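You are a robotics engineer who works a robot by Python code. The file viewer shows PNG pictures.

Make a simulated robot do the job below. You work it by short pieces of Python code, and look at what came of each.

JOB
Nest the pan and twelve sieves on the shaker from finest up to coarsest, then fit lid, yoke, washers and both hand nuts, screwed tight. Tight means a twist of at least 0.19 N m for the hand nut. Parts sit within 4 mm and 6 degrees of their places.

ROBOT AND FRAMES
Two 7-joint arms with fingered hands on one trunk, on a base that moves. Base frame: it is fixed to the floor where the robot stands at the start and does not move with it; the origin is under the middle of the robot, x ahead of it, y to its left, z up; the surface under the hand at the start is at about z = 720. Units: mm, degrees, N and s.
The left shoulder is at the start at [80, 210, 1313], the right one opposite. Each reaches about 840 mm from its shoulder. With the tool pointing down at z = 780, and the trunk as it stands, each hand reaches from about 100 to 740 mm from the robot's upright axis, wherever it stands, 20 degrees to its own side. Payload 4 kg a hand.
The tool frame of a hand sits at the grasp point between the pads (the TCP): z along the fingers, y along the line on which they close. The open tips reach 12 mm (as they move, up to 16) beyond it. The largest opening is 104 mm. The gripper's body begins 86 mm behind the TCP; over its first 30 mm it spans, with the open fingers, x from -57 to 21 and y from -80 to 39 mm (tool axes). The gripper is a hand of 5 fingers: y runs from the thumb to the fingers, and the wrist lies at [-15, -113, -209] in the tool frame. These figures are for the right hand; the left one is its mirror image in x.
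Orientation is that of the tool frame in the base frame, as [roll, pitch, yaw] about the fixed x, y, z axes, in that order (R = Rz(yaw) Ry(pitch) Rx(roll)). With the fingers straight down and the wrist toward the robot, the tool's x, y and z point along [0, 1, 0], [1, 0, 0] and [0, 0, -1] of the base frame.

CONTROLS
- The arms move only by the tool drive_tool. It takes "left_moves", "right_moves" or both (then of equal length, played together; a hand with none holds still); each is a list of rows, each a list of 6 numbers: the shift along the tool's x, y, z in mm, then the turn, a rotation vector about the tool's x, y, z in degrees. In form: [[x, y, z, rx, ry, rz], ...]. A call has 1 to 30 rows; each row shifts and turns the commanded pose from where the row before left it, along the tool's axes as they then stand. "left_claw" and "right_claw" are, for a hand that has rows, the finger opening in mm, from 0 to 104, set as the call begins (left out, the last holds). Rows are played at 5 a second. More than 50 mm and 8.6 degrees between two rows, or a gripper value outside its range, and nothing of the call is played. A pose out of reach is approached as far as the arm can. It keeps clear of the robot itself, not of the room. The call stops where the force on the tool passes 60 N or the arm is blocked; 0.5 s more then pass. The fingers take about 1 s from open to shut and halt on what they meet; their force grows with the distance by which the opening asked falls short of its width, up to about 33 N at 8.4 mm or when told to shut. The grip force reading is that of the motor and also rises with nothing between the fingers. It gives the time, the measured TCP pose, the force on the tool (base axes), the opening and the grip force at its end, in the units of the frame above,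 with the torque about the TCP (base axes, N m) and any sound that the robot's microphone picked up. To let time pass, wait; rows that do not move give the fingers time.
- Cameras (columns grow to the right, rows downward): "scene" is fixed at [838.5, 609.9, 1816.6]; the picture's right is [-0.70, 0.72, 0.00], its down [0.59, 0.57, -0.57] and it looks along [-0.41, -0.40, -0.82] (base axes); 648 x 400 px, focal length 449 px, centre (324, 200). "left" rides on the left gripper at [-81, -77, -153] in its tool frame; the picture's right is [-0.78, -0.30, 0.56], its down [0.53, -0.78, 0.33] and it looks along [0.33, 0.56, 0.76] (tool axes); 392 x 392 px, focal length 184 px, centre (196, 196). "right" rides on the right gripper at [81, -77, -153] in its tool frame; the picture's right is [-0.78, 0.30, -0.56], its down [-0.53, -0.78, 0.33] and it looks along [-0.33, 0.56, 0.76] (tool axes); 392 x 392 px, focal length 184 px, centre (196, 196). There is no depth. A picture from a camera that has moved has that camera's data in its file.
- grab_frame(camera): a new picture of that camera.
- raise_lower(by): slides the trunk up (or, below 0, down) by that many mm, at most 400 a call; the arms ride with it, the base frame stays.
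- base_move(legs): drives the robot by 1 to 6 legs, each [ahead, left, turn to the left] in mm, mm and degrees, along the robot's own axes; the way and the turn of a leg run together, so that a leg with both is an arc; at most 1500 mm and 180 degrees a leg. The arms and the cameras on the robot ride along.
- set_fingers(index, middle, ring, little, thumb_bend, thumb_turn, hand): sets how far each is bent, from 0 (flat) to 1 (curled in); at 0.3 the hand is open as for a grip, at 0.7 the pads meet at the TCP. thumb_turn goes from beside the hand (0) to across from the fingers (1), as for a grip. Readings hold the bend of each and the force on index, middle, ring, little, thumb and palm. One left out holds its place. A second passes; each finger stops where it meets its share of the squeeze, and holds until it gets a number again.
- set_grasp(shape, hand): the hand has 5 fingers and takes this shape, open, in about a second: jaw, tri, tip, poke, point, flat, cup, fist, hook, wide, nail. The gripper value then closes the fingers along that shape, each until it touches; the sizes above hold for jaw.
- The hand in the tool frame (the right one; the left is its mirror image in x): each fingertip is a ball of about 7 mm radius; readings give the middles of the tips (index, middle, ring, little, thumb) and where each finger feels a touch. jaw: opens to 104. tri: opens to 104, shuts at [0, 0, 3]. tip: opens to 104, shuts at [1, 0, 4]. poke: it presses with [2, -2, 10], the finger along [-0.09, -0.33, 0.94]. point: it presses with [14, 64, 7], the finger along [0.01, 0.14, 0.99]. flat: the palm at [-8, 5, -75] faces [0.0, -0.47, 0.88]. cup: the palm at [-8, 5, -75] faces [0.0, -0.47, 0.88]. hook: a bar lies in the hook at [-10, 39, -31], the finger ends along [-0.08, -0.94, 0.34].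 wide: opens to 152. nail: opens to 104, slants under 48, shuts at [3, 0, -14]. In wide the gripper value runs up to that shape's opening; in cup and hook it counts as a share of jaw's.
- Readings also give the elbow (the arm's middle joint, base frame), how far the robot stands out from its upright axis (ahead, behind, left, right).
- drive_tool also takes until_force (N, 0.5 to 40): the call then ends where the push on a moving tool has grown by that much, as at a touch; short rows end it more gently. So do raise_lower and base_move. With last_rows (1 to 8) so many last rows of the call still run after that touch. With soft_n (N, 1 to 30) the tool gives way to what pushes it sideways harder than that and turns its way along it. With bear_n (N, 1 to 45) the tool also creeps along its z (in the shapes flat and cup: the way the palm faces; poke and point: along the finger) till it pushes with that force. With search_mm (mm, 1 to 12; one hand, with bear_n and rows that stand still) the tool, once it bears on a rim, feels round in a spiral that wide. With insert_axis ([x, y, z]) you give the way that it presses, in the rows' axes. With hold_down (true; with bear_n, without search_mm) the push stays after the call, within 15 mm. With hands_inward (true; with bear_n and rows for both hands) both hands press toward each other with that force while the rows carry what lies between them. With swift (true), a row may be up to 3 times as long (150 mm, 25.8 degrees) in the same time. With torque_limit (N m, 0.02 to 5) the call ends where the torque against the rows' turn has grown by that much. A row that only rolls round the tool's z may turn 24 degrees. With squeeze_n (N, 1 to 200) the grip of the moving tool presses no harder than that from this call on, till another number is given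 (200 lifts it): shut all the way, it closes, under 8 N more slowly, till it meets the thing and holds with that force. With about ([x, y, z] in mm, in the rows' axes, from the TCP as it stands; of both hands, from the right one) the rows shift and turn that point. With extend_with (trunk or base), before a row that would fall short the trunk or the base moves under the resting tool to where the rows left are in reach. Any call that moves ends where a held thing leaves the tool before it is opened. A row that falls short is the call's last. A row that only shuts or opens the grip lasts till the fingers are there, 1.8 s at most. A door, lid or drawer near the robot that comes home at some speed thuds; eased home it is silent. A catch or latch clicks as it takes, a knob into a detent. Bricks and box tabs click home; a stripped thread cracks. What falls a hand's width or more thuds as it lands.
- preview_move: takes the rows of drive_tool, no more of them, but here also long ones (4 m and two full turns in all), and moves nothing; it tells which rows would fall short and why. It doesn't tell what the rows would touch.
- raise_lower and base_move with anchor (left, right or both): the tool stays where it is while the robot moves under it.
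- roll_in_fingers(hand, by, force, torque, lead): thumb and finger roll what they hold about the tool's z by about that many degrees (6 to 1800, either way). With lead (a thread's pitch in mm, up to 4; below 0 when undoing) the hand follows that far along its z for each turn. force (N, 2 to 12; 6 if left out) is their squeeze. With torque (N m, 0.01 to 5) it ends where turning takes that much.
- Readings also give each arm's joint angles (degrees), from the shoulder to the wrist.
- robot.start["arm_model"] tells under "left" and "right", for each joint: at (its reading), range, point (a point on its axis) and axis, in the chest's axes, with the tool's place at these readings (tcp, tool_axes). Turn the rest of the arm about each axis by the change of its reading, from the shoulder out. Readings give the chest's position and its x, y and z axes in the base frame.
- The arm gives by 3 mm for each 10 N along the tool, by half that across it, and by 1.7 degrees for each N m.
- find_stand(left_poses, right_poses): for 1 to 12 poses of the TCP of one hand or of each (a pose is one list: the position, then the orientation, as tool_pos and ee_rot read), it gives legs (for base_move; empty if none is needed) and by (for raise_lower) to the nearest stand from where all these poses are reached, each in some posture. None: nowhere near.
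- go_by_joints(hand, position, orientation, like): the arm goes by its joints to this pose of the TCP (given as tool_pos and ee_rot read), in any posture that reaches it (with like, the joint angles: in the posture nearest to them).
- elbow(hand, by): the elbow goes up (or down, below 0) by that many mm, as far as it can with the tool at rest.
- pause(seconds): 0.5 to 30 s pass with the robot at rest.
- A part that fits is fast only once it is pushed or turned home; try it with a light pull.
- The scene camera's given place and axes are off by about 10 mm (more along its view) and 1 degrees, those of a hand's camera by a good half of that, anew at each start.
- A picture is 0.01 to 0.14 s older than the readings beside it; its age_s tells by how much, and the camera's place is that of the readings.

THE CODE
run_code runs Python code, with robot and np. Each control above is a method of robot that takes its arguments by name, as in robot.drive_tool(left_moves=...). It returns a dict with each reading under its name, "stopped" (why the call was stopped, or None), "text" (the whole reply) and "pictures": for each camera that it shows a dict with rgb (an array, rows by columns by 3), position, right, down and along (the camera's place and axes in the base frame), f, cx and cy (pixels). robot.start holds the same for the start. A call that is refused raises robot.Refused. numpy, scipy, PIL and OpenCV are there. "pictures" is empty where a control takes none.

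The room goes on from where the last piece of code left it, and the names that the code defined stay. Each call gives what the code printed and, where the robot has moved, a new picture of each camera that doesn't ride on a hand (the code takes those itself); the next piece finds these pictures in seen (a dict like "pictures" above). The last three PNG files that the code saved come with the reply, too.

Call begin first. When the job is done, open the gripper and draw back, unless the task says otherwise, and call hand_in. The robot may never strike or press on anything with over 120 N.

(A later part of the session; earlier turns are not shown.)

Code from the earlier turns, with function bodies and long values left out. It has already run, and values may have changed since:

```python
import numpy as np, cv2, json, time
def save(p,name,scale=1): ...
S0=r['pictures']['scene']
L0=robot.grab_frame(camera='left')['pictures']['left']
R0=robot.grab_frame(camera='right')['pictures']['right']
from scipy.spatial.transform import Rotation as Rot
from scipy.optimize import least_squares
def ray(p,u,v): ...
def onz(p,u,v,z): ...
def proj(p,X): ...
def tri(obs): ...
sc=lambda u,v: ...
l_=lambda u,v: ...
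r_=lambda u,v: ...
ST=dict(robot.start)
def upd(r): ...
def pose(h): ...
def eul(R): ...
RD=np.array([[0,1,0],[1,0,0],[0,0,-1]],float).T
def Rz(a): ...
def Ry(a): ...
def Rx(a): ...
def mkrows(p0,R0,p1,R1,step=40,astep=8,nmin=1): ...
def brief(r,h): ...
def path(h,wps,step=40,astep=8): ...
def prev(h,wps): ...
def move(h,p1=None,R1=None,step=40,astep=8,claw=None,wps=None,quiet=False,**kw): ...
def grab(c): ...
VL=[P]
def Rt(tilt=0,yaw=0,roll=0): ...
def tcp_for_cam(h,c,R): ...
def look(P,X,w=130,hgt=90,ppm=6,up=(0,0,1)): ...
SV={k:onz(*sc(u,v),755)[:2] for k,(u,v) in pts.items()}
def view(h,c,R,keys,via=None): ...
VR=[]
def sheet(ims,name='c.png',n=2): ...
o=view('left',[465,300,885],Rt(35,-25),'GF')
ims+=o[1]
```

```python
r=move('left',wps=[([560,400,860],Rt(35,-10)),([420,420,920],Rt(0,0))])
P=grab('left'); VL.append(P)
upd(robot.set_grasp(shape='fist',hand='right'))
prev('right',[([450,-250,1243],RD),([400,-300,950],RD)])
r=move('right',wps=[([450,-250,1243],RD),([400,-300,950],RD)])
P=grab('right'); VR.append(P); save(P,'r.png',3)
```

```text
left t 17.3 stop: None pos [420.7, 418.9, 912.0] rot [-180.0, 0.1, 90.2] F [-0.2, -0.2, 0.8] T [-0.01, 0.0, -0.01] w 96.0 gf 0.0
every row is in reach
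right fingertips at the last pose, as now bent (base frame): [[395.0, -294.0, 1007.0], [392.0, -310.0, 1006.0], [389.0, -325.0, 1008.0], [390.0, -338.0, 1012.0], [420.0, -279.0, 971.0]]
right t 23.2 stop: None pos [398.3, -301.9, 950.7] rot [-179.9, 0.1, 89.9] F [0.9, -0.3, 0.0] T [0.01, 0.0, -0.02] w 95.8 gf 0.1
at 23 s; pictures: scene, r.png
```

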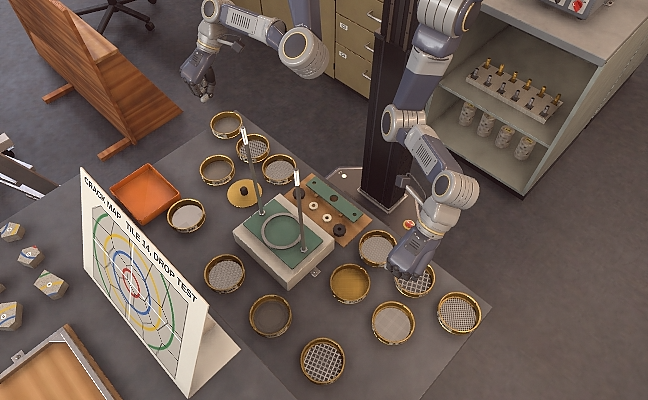

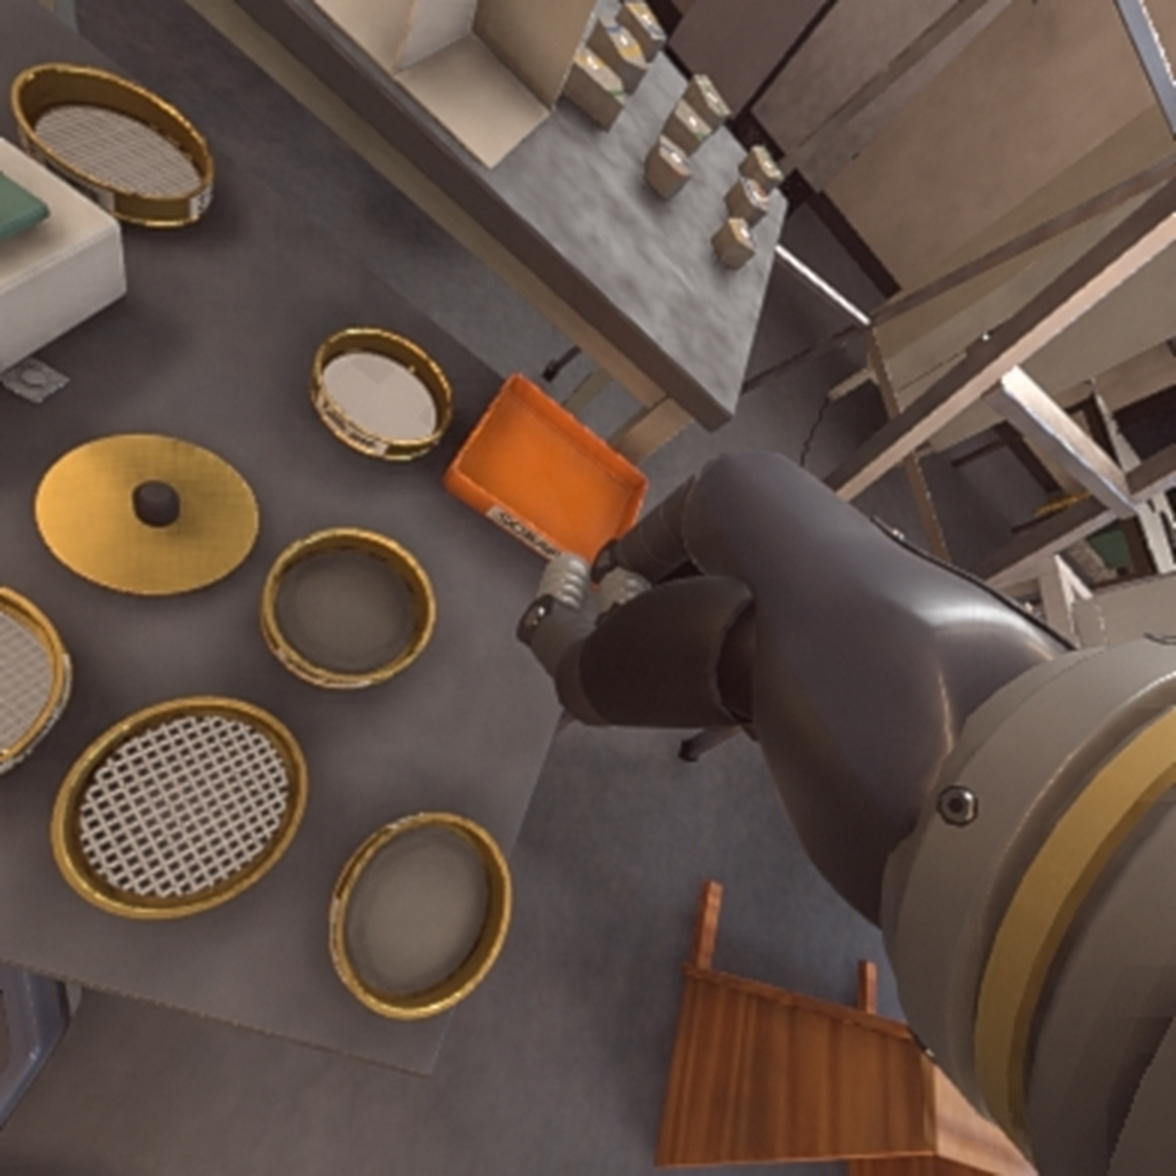

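```python
for h in('left','right'): print(ST[h+'_joint angles'],ST[h+'_elbow'])
print(ST['chest position'],ST['trunk travel left (down, up)'])
```

```text
[3.2, 15.5, 49.8, 96.5, 17.7, -84.0, -52.6] [152.3, 199.4, 1021.1]
[-41.6, 62.7, 114.4, 118.0, -17.2, -81.6, -89.3] [268.0, -16.0, 1183.5]
[3.9, 1.3, 1311.7] [-688.0, 152.0]
at 23 s; pictures: none, as the robot has not moved
```

```python
r=upd(robot.go_by_joints(hand='right',position=[330,-380,950],orientation=[180,0,90],like=[-28,-27,71,108,49,-68,-40]))
brief(r,'right'); print(ST['right_joint angles'],ST['right_elbow'])
P=grab('right'); VR.append(P)
```

```text
right t 26.7 stop: None pos [329.4, -379.9, 950.8] rot [179.9, 0.2, 89.9] F [-0.1, 0.0, 0.1] T [-0.02, 0.0, -0.01] w 95.8 gf 0.1
[-35.7, -21.6, 75.8, 117.9, 40.8, -78.2, -29.2] [-26.8, -261.7, 1034.2]
at 27 s; pictures: scene
```

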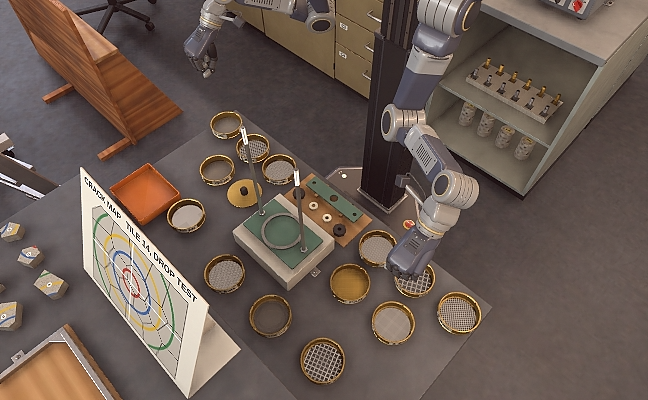

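```python
ims=[]
for c,R,keys in (([160,-310,885],Rt(35,0),'A'),([160,-200,885],Rt(35,15),'B'),([175,-130,885],Rt(30,35),'C'),([300,-200,885],Rt(35,15),'D'),([450,-150,890],Rt(35,10),'E')):
    o=view('right',c,R,keys)
    if o: ims+=o[1]
sheet(ims); save(VR[-1],'r.png',3)
```

```text
right t 28.2 stop: None pos [311.8, -390.1, 799.8] rot [145.4, 0.0, 89.9] F [-0.7, 1.0, 0.3] T [-0.01, 0.0, -0.02] w 95.8 gf 0.0
right t 29.6 stop: None pos [324.2, -238.3, 804.6] rot [144.6, -0.1, 105.0] F [0.8, 0.0, -0.8] T [0.01, 0.0, -0.02] w 95.8 gf 0.0
right t 30.9 stop: None pos [339.3, -115.6, 791.1] rot [150.2, 0.3, 125.3] F [-0.4, -0.8, -0.4] T [0.0, -0.02, -0.02] w 95.8 gf 0.0
right t 32.4 stop: None pos [468.2, -240.0, 803.1] rot [145.3, -0.4, 104.9] F [0.1, -0.8, -0.3] T [0.01, 0.01, -0.02] w 95.8 gf 0.1
right t 33.8 stop: None pos [608.8, -199.5, 806.9] rot [144.6, 0.1, 100.1] F [0.5, -0.2, 0.4] T [0.01, -0.02, 0.0] w 95.8 gf 0.0
at 34 s; pictures: scene, c.png, r.png
```

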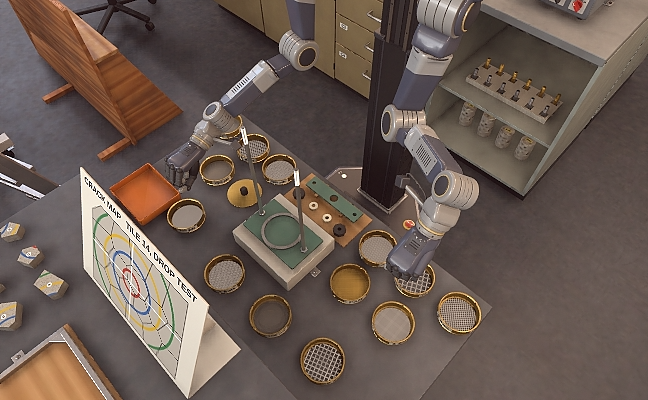

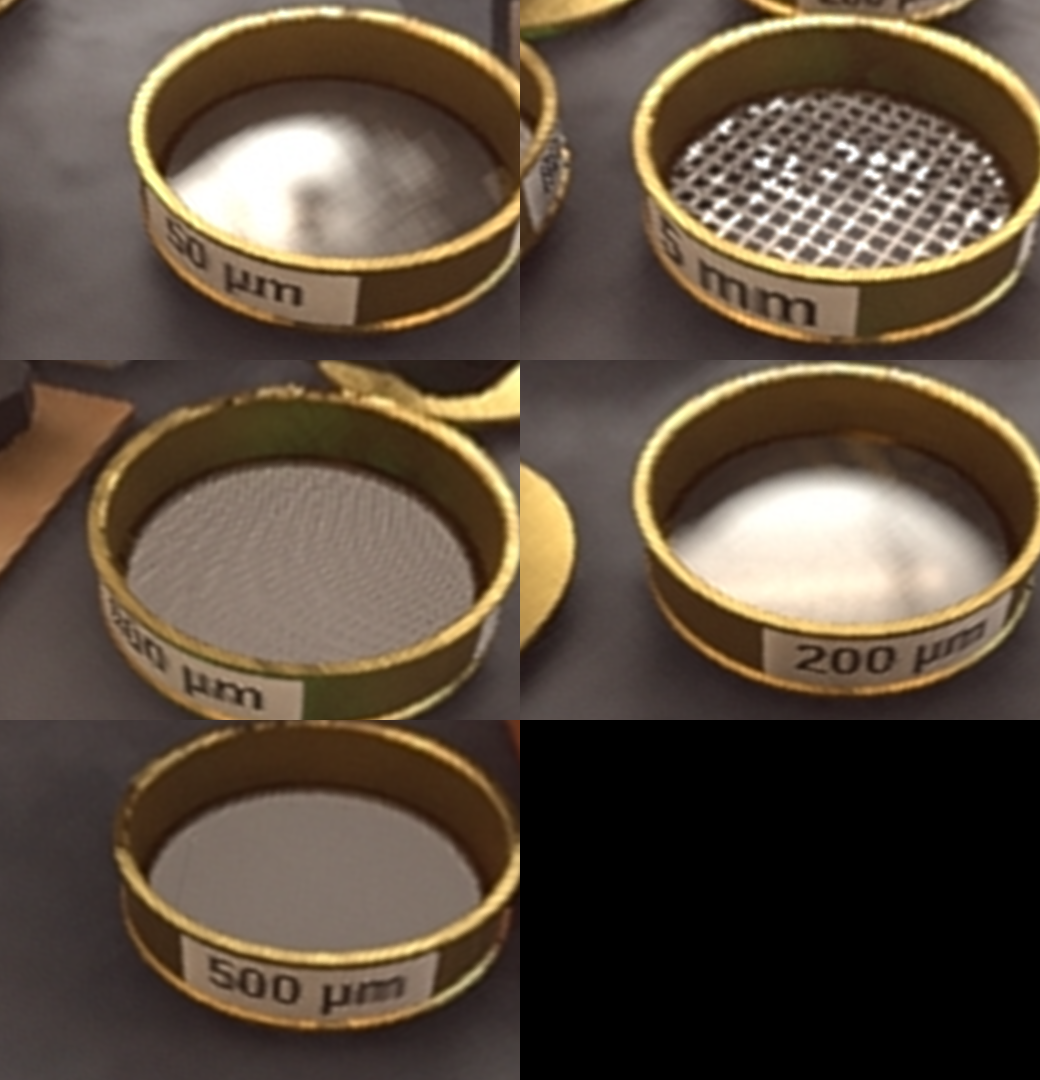

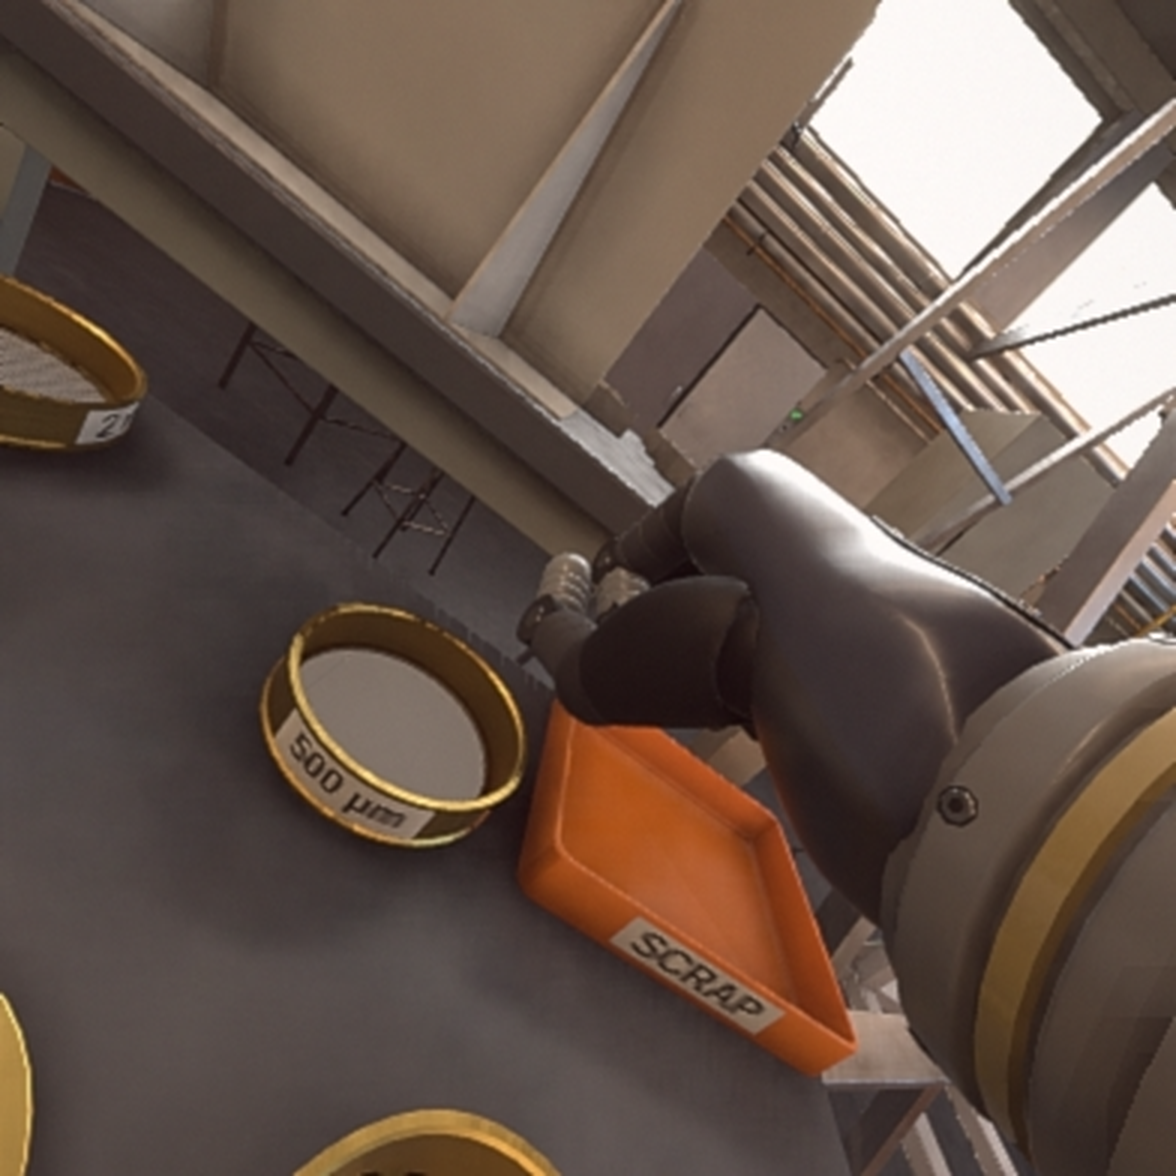

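```python
ims=[]
for c,R,keys in (([480,-110,900],Rt(30,45),'F'),([300,-200,890],Rt(30,10),''),([190,-230,885],Rt(30,-20),'A'),([175,-110,890],Rt(30,10),'BC'),([175,-40,890],Rt(30,25),'C')):
    o=view('right',c,R,keys)
    if o: ims+=o[1]
sheet(ims); save(VR[-1],'r.png',3)
```

```text
right t 35.4 stop: None pos [636.8, -66.7, 806.9] rot [150.0, 0.2, 135.1] F [-0.1, 0.3, -0.7] T [0.03, 0.01, 0.01] w 95.8 gf 0.1
right t 37.3 stop: None pos [450.6, -256.1, 792.4] rot [150.1, -0.6, 99.9] F [-0.6, 0.4, -0.7] T [0.0, 0.04, 0.01] w 95.8 gf 0.0
right t 39.9 stop: None pos [300.2, -353.9, 795.3] rot [149.8, 0.4, 69.9] F [0.1, 0.4, -0.4] T [-0.02, 0.02, 0.03] w 95.8 gf 0.0
right t 41.4 stop: None pos [327.5, -161.7, 795.2] rot [150.3, -0.3, 100.0] F [0.1, -1.2, -0.6] T [0.01, 0.0, -0.03] w 95.8 gf 0.0
right t 42.6 stop: None pos [339.7, -56.3, 795.5] rot [150.0, 0.4, 114.9] F [-0.2, -1.1, 0.5] T [-0.01, 0.0, 0.02] w 95.8 gf 0.0
at 43 s; pictures: scene, c.png, r.png
```

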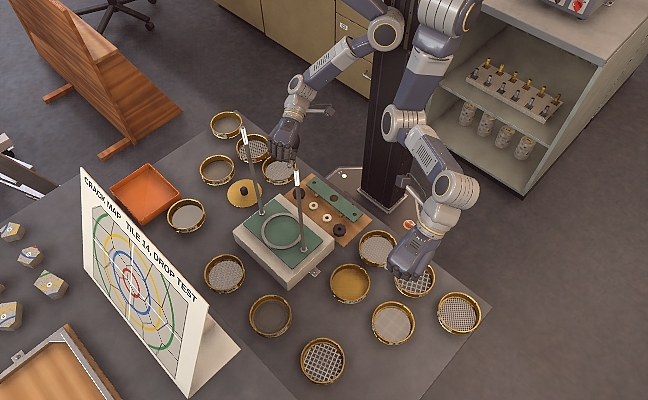

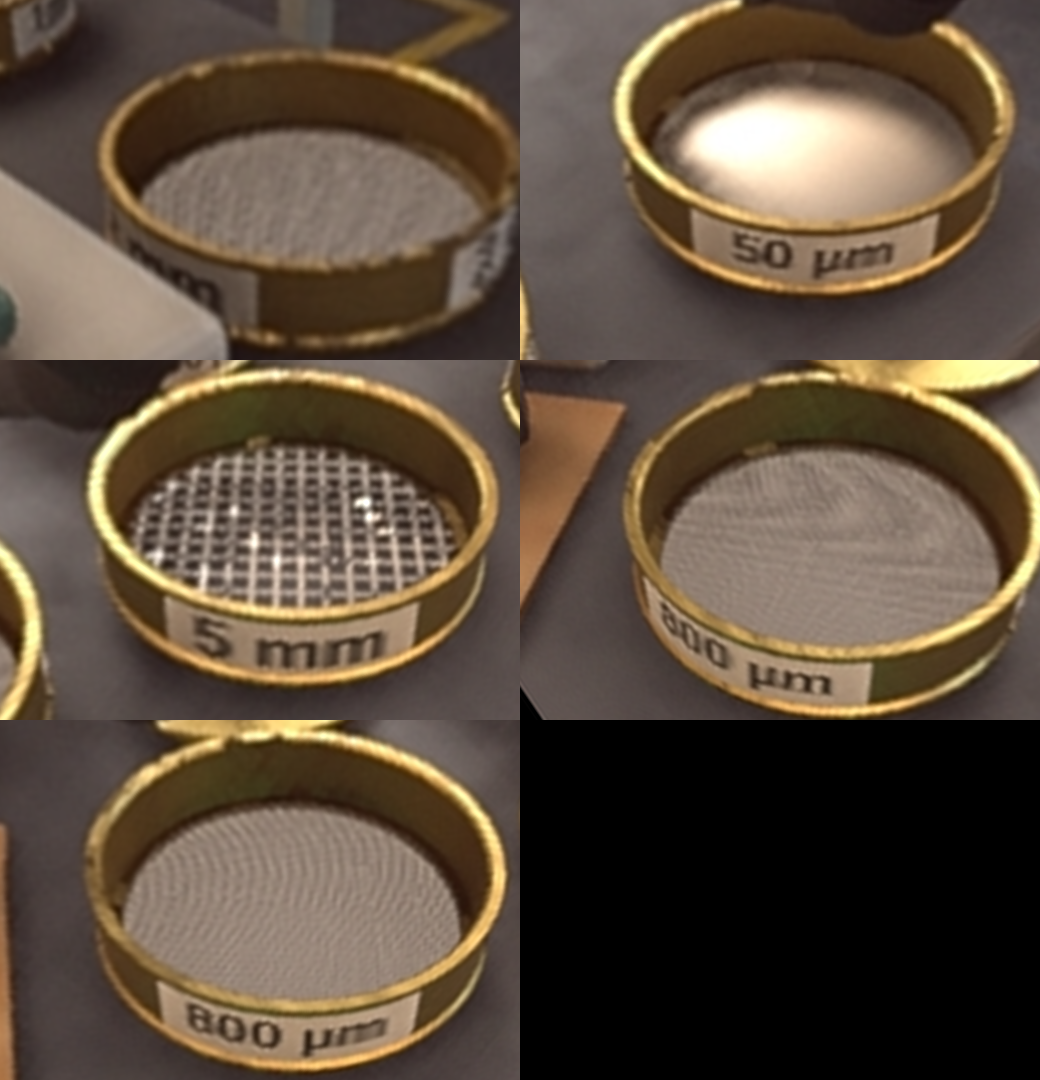

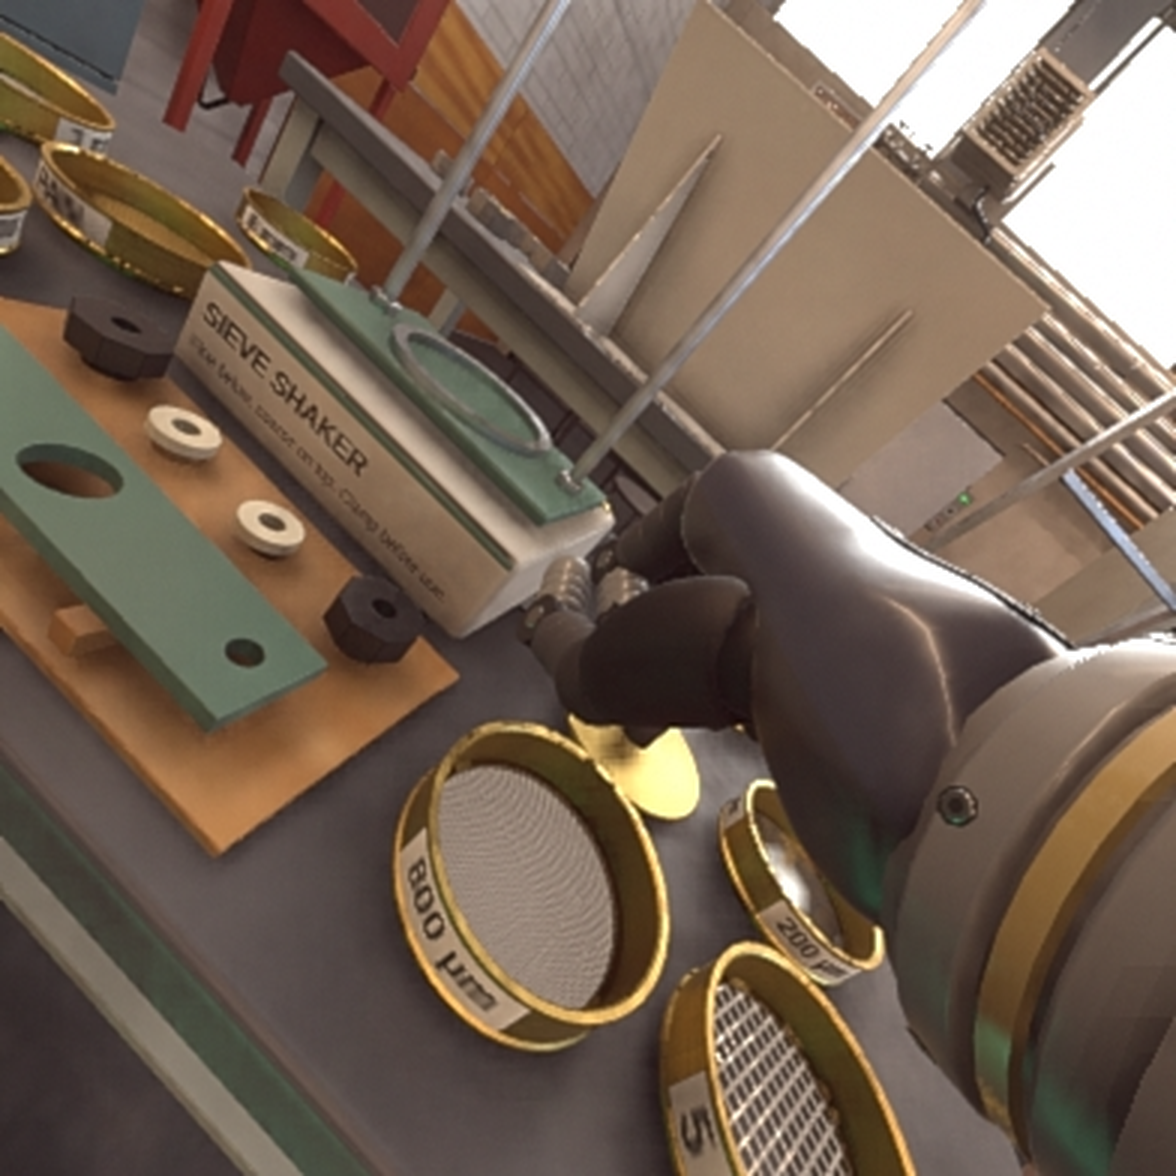

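```python
ORDER=['PAN','A','G','D','M','E','C','I','F','J','B','H','K']
def shot(h,p,R):
    r=robot.preview_move(**{h+'_moves':path(h,[(p,R)],200,40)})
    if not r['text'].startswith('every row'): print(r['text']); return None
    move(h,p,R,quiet=True); print(ST[h+'_tool_pos'],ST[h+'_elbow'])
    P=grab(h); (VL if h=='left' else VR).append(P); return P
n0=len(VR)
for p,R in (([350,20,850],Rt(0,30)),([380,70,900],Rt(10,30)),([340,-80,840],Rt(0,60)),([330,-200,830],Rt(0,0)),([330,-330,830],Rt(0,-30)),([420,-250,830],Rt(0,40)),([560,-180,850],Rt(0,45)),([450,-200,850],Rt(0,0)),([350,-300,900],Rt(0,0))):
    shot('right',p,R)
sheet([P['rgb'] for P in VR[n0:]],'r.png',3)
```

```text
[345.4, 23.4, 850.9] [17.7, 61.7, 1206.0]
right hand would fall short: row 1 (row 1: the arm would meet the robot's body; short by 4.0 mm and 0.0 degrees; another posture of the arm reaches the last pose; with extend_with the robot looks for a place from which the rows are in reach)
right fingertips at the last pose, as now bent (base frame): [[368.0, 66.0, 953.0], [375.0, 52.0, 953.0], [380.0, 37.0, 956.0], [384.0, 26.0, 961.0], [386.0, 93.0, 919.0]]
[346.3, -83.4, 835.6] [37.5, -47.0, 1061.7]
[329.8, -197.1, 830.5] [57.9, 30.9, 1131.6]
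[325.8, -329.0, 828.4] [66.4, -29.9, 1071.6]
[420.3, -254.0, 832.0] [66.5, -214.7, 1010.1]
[562.5, -179.3, 848.2] [194.0, -314.9, 1053.1]
[448.9, -200.3, 851.4] [38.6, -180.1, 1014.9]
[351.3, -300.7, 899.2] [22.2, -120.3, 1029.5]
at 56 s; pictures: scene, r.png
```

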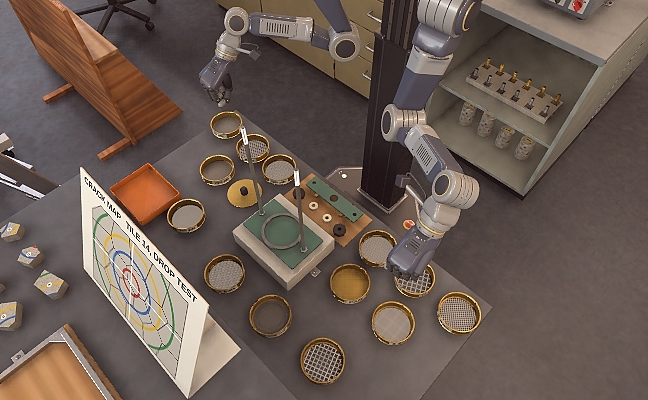

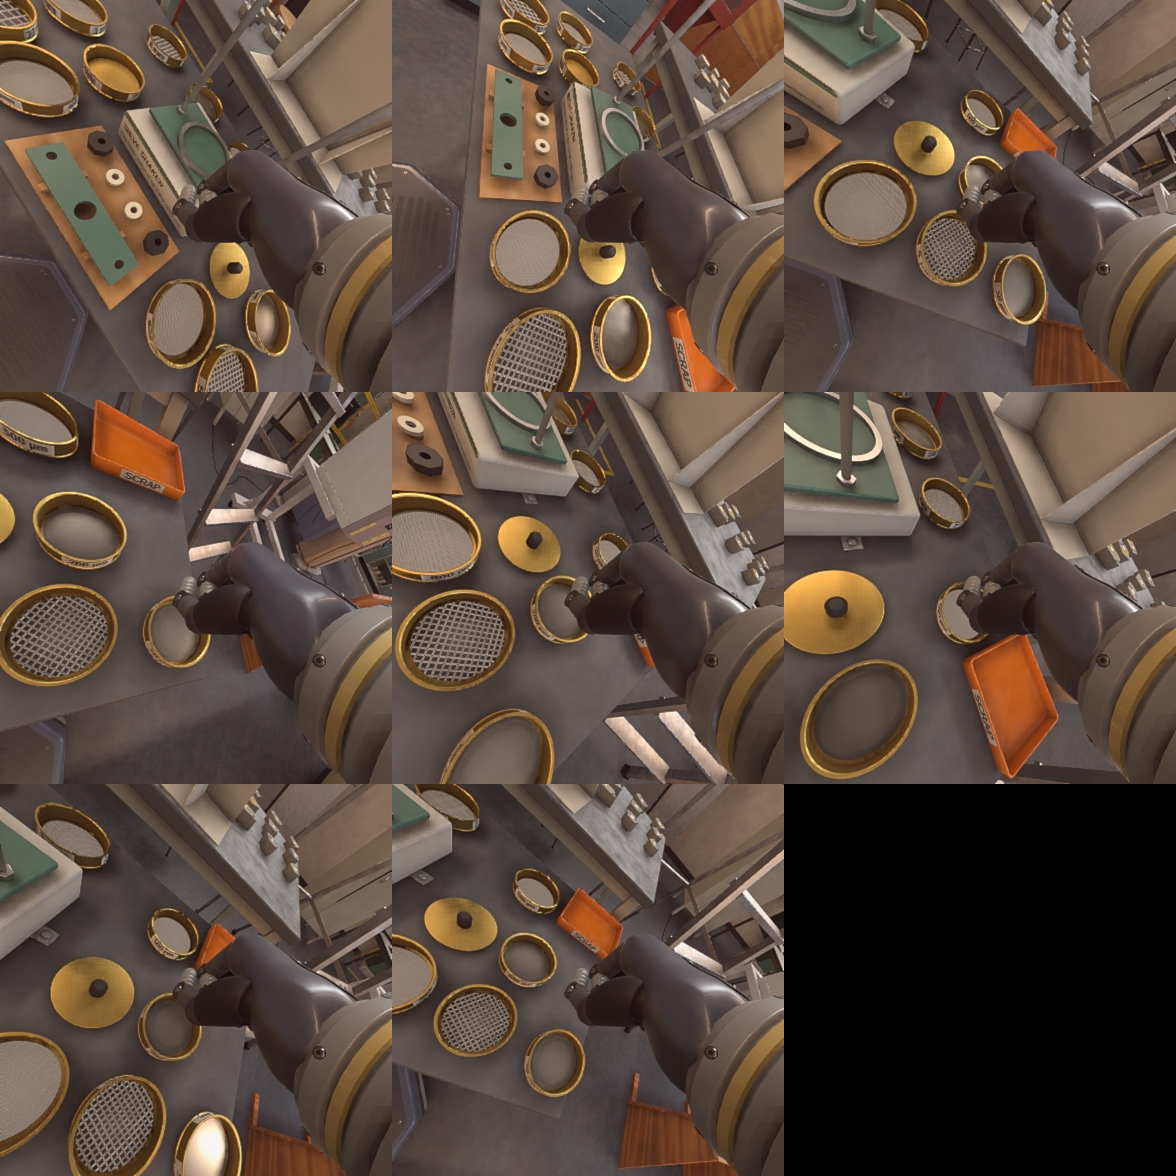

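```python
n0=len(VL)
for p,R in (([350,330,850],Rt(0,-30)),([350,200,850],Rt(0,-30)),([380,150,900],Rt(10,-30)),([340,300,840],Rt(0,-60)),([330,450,830],Rt(0,0)),([330,580,830],Rt(0,30)),([420,500,830],Rt(0,-40)),([560,400,850],Rt(0,-45)),([450,420,850],Rt(0,0))):
    shot('left',p,R)
sheet([P['rgb'] for P in VL[n0:]],'l.png',3)
```

```text
[350.6, 328.6, 852.5] [35.5, 196.8, 1015.9]
[351.0, 200.7, 852.1] [-35.4, 222.6, 1034.4]
[379.8, 151.6, 894.6] [-36.5, 230.0, 1037.0]
[335.7, 298.2, 841.5] [78.8, 194.8, 1013.1]
[334.5, 451.7, 830.1] [93.4, 194.4, 1014.6]
[327.2, 578.0, 831.9] [194.8, 233.6, 1035.7]
[421.4, 502.4, 828.1] [228.5, 307.4, 1071.3]
[557.6, 397.2, 852.2] [284.1, 271.4, 1096.8]
[451.5, 420.0, 847.0] [164.2, 193.1, 1024.5]
at 71 s; pictures: scene, l.png
```

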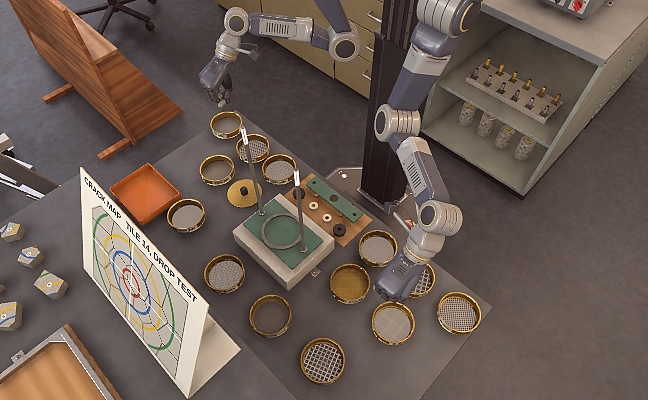

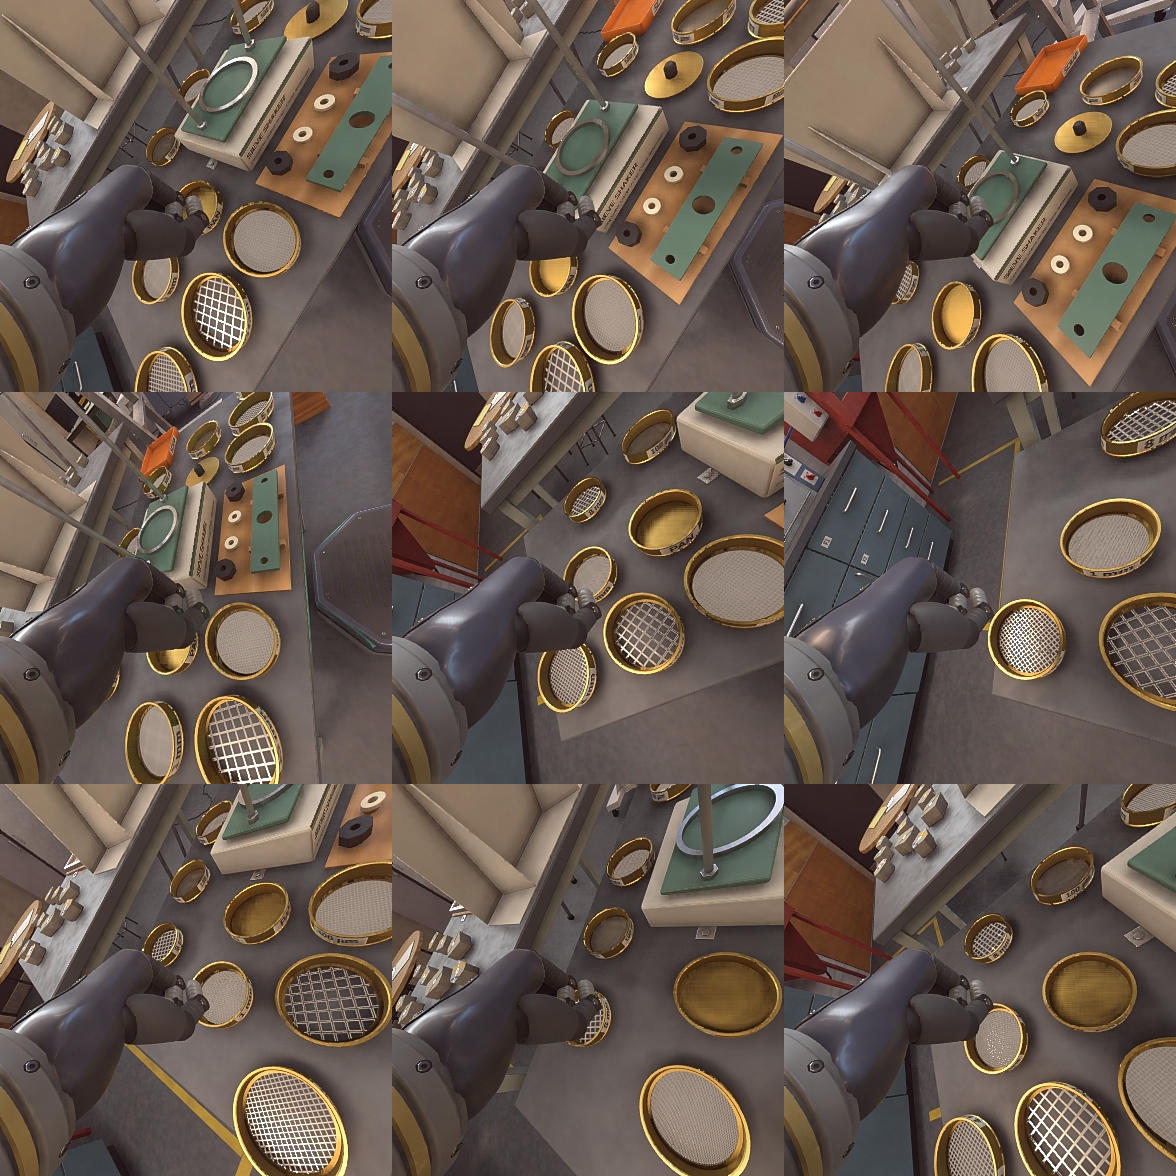

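```python
from scipy.ndimage import map_coordinates, gaussian_filter
from scipy.spatial import ConvexHull
CAL={'left':np.zeros(6),'right':np.zeros(6),'scene':np.zeros(6)}
for P in VL: P['cam']='left'
for P in VR: P['cam']='right'
S0['cam']='scene'; L0['cam']='left'; R0['cam']='right'
def cor(P,c=None):
    c=CAL[P['cam']] if c is None else c
    B=np.stack([P['right'],P['down'],P['along']],1); U,_,Vt=np.linalg.svd(B); B=U@Vt
    B2=B@Rot.from_rotvec(np.radians(c[3:6])).as_matrix()
    Q=dict(P); Q.update(position=P['position']+B@c[:3],right=B2[:,0],down=B2[:,1],along=B2[:,2]); return Q
def gold(P):
    if 'g' not in P:
        a=P['rgb'].astype(float); P['g']=(0.5*(a[...,0]+a[...,1])-a[...,2])/(a.sum(2)/3+25)
        P['org']=(a[...,0]-a[...,1])/(a[...,0]+a[...,1]+20)
    return P['g']
th=np.linspace(0,2*np.pi,120,endpoint=False)
def circ(c,R,z): return np.stack([c[0]+R*np.cos(th),c[1]+R*np.sin(th),np.full_like(th,z)],1)
# shape: Rt,zt,Rb,zb,r
SH=np.array([50.,750,49,728,2.0])
def supp(o,N,c,sh,dz=0):
    nxy=np.hypot(N[:,0],N[:,1]); b=N[:,0]*(c[0]-o[0])+N[:,1]*(c[1]-o[1])
    return np.maximum(b+N[:,2]*(sh[1]+dz-o[2])+sh[0]*nxy, b+N[:,2]*(sh[3]+dz-o[2])+sh[2]*nxy)+sh[4]
hm=np.zeros((392,392),np.uint8)
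cv2.fillPoly(hm,[np.array([[0,235],[120,160],[150,160],[212,195],[214,232],[190,265],[130,268],[115,310],[80,345],[78,392],[0,392]])],1)
HM={'left':hm,'right':np.roll(hm[:,::-1],-12,0)|hm[:,::-1]}
def edges(P,c,sh,rng=6,dz=0,mask=True):
    Q=cor(P); X=np.vstack([circ(c,sh[0]+sh[4],sh[1]+dz),circ(c,sh[2]+sh[4],sh[3]+dz)])
    if ((X-Q['position'])@Q['along']).min()<40: return None
    uv=proj(Q,X); hl=uv[ConvexHull(uv).vertices]
    d=np.roll(hl,-1,0)-hl; L=np.linalg.norm(d,axis=1); s=np.r_[0,np.cumsum(L)]
    ss=np.arange(0,s[-1],3.); i=np.searchsorted(s,ss,'right')-1
    p=hl[i]+d[i]*((ss-s[i])/L[i])[:,None]; n=np.stack([d[i,1],-d[i,0]],1)/L[i,None]
    g=gold(P); H,W=g.shape; t=np.arange(-rng-3,rng+3.01,0.25); out=[]
    for pp,nn in zip(p,n):
        q=pp+t[:,None]*nn
        if q.min()<1 or q[:,0].max()>W-1 or q[:,1].max()>H-1: continue
        if mask and P['cam'] in HM and HM[P['cam']][int(pp[1]),int(pp[0])]: continue
        pr=map_coordinates(g,[q[:,1]-.5,q[:,0]-.5],order=1)
        sc_=pr[:-12]-pr[12:]
        sc_=np.where(pr[12:]<0.22,sc_,-1)
        j=np.argmax(sc_)
        if sc_[j]<0.25: continue
        a=P['rgb'].astype(float) if 'rb' not in P else None
        if a is not None: P['rb']=0.5*(a[...,0]+a[...,1])-a[...,2]
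        p2=map_coordinates(P['rb'],[q[:,1]-.5,q[:,0]-.5],order=1)
        lo=max(0,j-2);hi=min(len(t),j+17); seg=p2[lo:hi]; k=np.argmax(seg); mid=(seg[k]+seg[k:].min())/2
        kk=k+np.argmax(seg[k:]<mid)
        if kk==k: continue
        tt=t[lo+kk-1]+0.25*(seg[kk-1]-mid)/(seg[kk-1]-seg[kk])
        out.append(np.r_[pp+tt*nn,nn])
    return np.array(out) if len(out)>12 else None
def planes(Q,E):
    x=(E[:,0]-Q['cx'])/Q['f'];y=(E[:,1]-Q['cy'])/Q['f']
    N=E[:,2:3]*Q['right']+E[:,3:4]*Q['down']-(E[:,2]*x+E[:,3]*y)[:,None]*Q['along']
    nn=np.linalg.norm(N,axis=1); return N/nn[:,None],nn
def eres(Q,E,c,sh,dz=0):
    N,nn=planes(Q,E); dep=(np.array([c[0],c[1],sh[1]+dz-10])-Q['position'])@Q['along']
    return supp(Q['position'],N,c,sh,dz)*nn*Q['f']/dep
KEYS=list(SV)
def bundle(views,rng,fixscene=False):
    global SH
    obs=[(vi,k,E) for vi,P in enumerate(views) for k in KEYS for E in [edges(P,SV[k],SH,rng)] if E is not None]
    def unp(x): return {'left':x[:6],'right':x[6:12],'scene':x[12:18]},np.r_[x[18:22],SH[4]],{k:x[22+2*i:24+2*i] for i,k in enumerate(KEYS)}
    def f(x):
        cal,sh,sv=unp(x); Qs=[cor(P,cal[P['cam']]) for P in views]
        return np.concatenate([eres(Qs[vi],E,sv[k],sh) for vi,k,E in obs]+[x[:18]/np.tile([6,6,6,.7,.7,.7],3)*0.5])
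    x0=np.r_[CAL['left'],CAL['right'],CAL['scene'],SH[:4],np.concatenate([SV[k] for k in KEYS])]
    s=least_squares(f,x0,loss='soft_l1' if rng>4 else 'cauchy',f_scale=0.7,max_nfev=25)
    cal,SH,sv=unp(s.x); CAL.update(cal); SV.update(sv)
    print(len(obs),len(s.fun),'med',np.median(abs(s.fun)).round(2),{k:np.round(v,2).tolist() for k,v in cal.items()},SH)
    return obs
views=VL+VR+[S0]
for rng in(9,7,5,3,2.5): obs=bundle(views,rng)
for k in ORDER: print(k,SV[k])
```

```text
223 9351 med 0.59 {'left': [0.84, -2.11, -5.88, 0.27, 0.29, 0.14], 'right': [9.23, 6.03, -5.17, -0.07, -0.2, -0.19], 'scene': [7.67, 2.91, -9.63, 0.12, -0.95, 0.32]} [ 49.8 749.   48.5 727.    2. ]
229 10475 med 0.45 {'left': [-0.06, -1.49, -5.88, 0.35, 0.46, 0.14], 'right': [8.31, 6.29, -5.71, -0.18, -0.08, -0.19], 'scene': [3.31, -2.33, -13.05, -0.09, -0.76, 0.35]} [ 50.5 748.7  49.2 726.1   2. ]
227 10513 med 0.44 {'left': [-0.14, -1.49, -5.88, 0.35, 0.47, 0.14], 'right': [8.28, 6.29, -5.77, -0.17, -0.07, -0.19], 'scene': [3.31, -2.33, -13.05, -0.09, -0.76, 0.35]} [ 50.6 748.6  49.1 726.    2. ]
227 10433 med 0.42 {'left': [-0.34, -1.66, -6.06, 0.34, 0.48, 0.15], 'right': [8.39, 6.12, -5.97, -0.15, -0.08, -0.22], 'scene': [3.47, -2.82, -13.05, -0.11, -0.77, 0.35]} [ 50.6 748.8  49.4 726.2   2. ]
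227 10404 med 0.42 {'left': [-0.36, -1.68, -6.08, 0.34, 0.49, 0.16], 'right': [8.4, 6.11, -5.97, -0.15, -0.08, -0.22], 'scene': [3.47, -2.82, -13.05, -0.11, -0.77, 0.36]} [ 50.6 748.7  49.4 726.2   2. ]
PAN [456.9 315.8]
A [ 321.3 -367. ]
G [659.9 231.8]
D [ 462.4 -236.8]
M [327.6 300.7]
E [ 628.9 -168.1]
C [327.8 -99.8]
I [460.6 463. ]
F [667.9  56.5]
J [326.8 565.1]
B [ 327.9 -224.6]
H [647.2 401.8]
K [327.4 425.4]
at 71 s; pictures: none, as the robot has not moved
```

```python
def overlay(P,curves,s=3,crop=None,points=None):
    Q=cor(P); im=cv2.resize(P['rgb'],None,fx=s,fy=s,interpolation=cv2.INTER_CUBIC)
    for X in curves:
        X=np.atleast_2d(X)
        if ((X-Q['position'])@Q['along']).min()<20: continue
        for u,v in proj(Q,X)*s:
            if abs(u)<5000 and abs(v)<5000: cv2.circle(im,(int(u),int(v)),1 if len(X)>10 else 3,(0,255,255),-1)
    if crop: im=im[crop[1]*s:crop[3]*s,crop[0]*s:crop[2]*s]
    return im
for vi,P in enumerate(views):
    Q=cor(P); rs=[];A=[]
    for v,k,E in obs:
        if v==vi: rs.append(eres(Q,E,SV[k],SH)); A.append(E[:,2:])
    if rs:
        rs=np.concatenate(rs);A=np.vstack(A); m=abs(rs)<2
        print(vi,P['cam'],len(rs),np.median(abs(rs)).round(2),np.round(np.linalg.lstsq(np.c_[A,np.ones(len(A))][m],rs[m],rcond=None)[0],2).tolist())
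cv=[circ(SV[k],SH[0],SH[1]+2)[::2] for k in KEYS]
save(overlay(VL[-2],cv),'l.png'); save(overlay(VR[-4],cv),'r.png')
```

```text
0 left 301 0.35 [0.0, 0.18, -0.11]
1 left 205 0.69 [0.61, 0.14, 0.51]
2 left 318 0.64 [-0.64, -0.02, 0.36]
3 left 316 0.32 [-0.28, 0.19, 0.16]
4 left 266 0.57 [-0.67, 0.43, 0.25]
5 left 241 0.48 [-0.05, -0.21, 0.31]
6 left 218 1.02 [-0.64, 1.34, 0.56]
7 left 411 0.61 [0.8, -0.4, -0.09]
8 left 311 0.38 [0.39, -0.04, -0.07]
9 left 299 0.49 [0.17, 0.28, -0.12]
10 left 306 0.4 [-0.33, 0.55, -0.15]
11 left 320 0.29 [0.04, -0.15, -0.08]
12 left 382 0.4 [0.65, -0.2, -0.03]
13 left 261 0.57 [-0.8, -0.3, 0.01]
14 left 417 0.47 [-0.62, -0.24, 0.09]
15 left 284 0.2 [0.2, -0.08, -0.04]
16 left 429 0.35 [0.26, -0.04, 0.05]
17 right 289 0.23 [0.19, -0.08, -0.17]
18 right 223 0.52 [-0.36, -0.58, -0.22]
19 right 178 0.79 [-0.39, -0.74, 0.0]
20 right 224 0.55 [-0.25, 0.33, 0.13]
21 right 201 0.33 [-0.24, 0.18, -0.18]
22 right 129 0.35 [-0.35, -0.6, -0.06]
23 right 109 1.52 [-0.8, 1.37, 0.14]
24 right 196 0.32 [0.08, -0.1, 0.14]
25 right 225 0.43 [-0.21, -0.57, 0.19]
26 right 191 0.48 [0.09, 0.17, 0.12]
27 right 169 0.45 [0.49, -0.24, 0.07]
28 right 233 0.34 [-0.65, -0.51, -0.12]
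29 right 329 0.73 [0.44, -0.89, -0.15]
30 right 326 0.37 [-0.22, 0.33, -0.22]
31 right 255 0.29 [0.15, -0.25, -0.24]
32 right 256 0.3 [0.13, -0.09, -0.0]
33 right 292 0.39 [-0.07, 0.35, -0.13]
34 right 203 0.24 [0.1, 0.13, -0.04]
35 right 323 0.8 [-0.45, 1.0, -0.03]
36 right 299 0.38 [0.4, 0.35, -0.31]
37 scene 451 0.22 [0.02, -0.12, -0.17]
at 71 s; pictures: l.png, r.png
```

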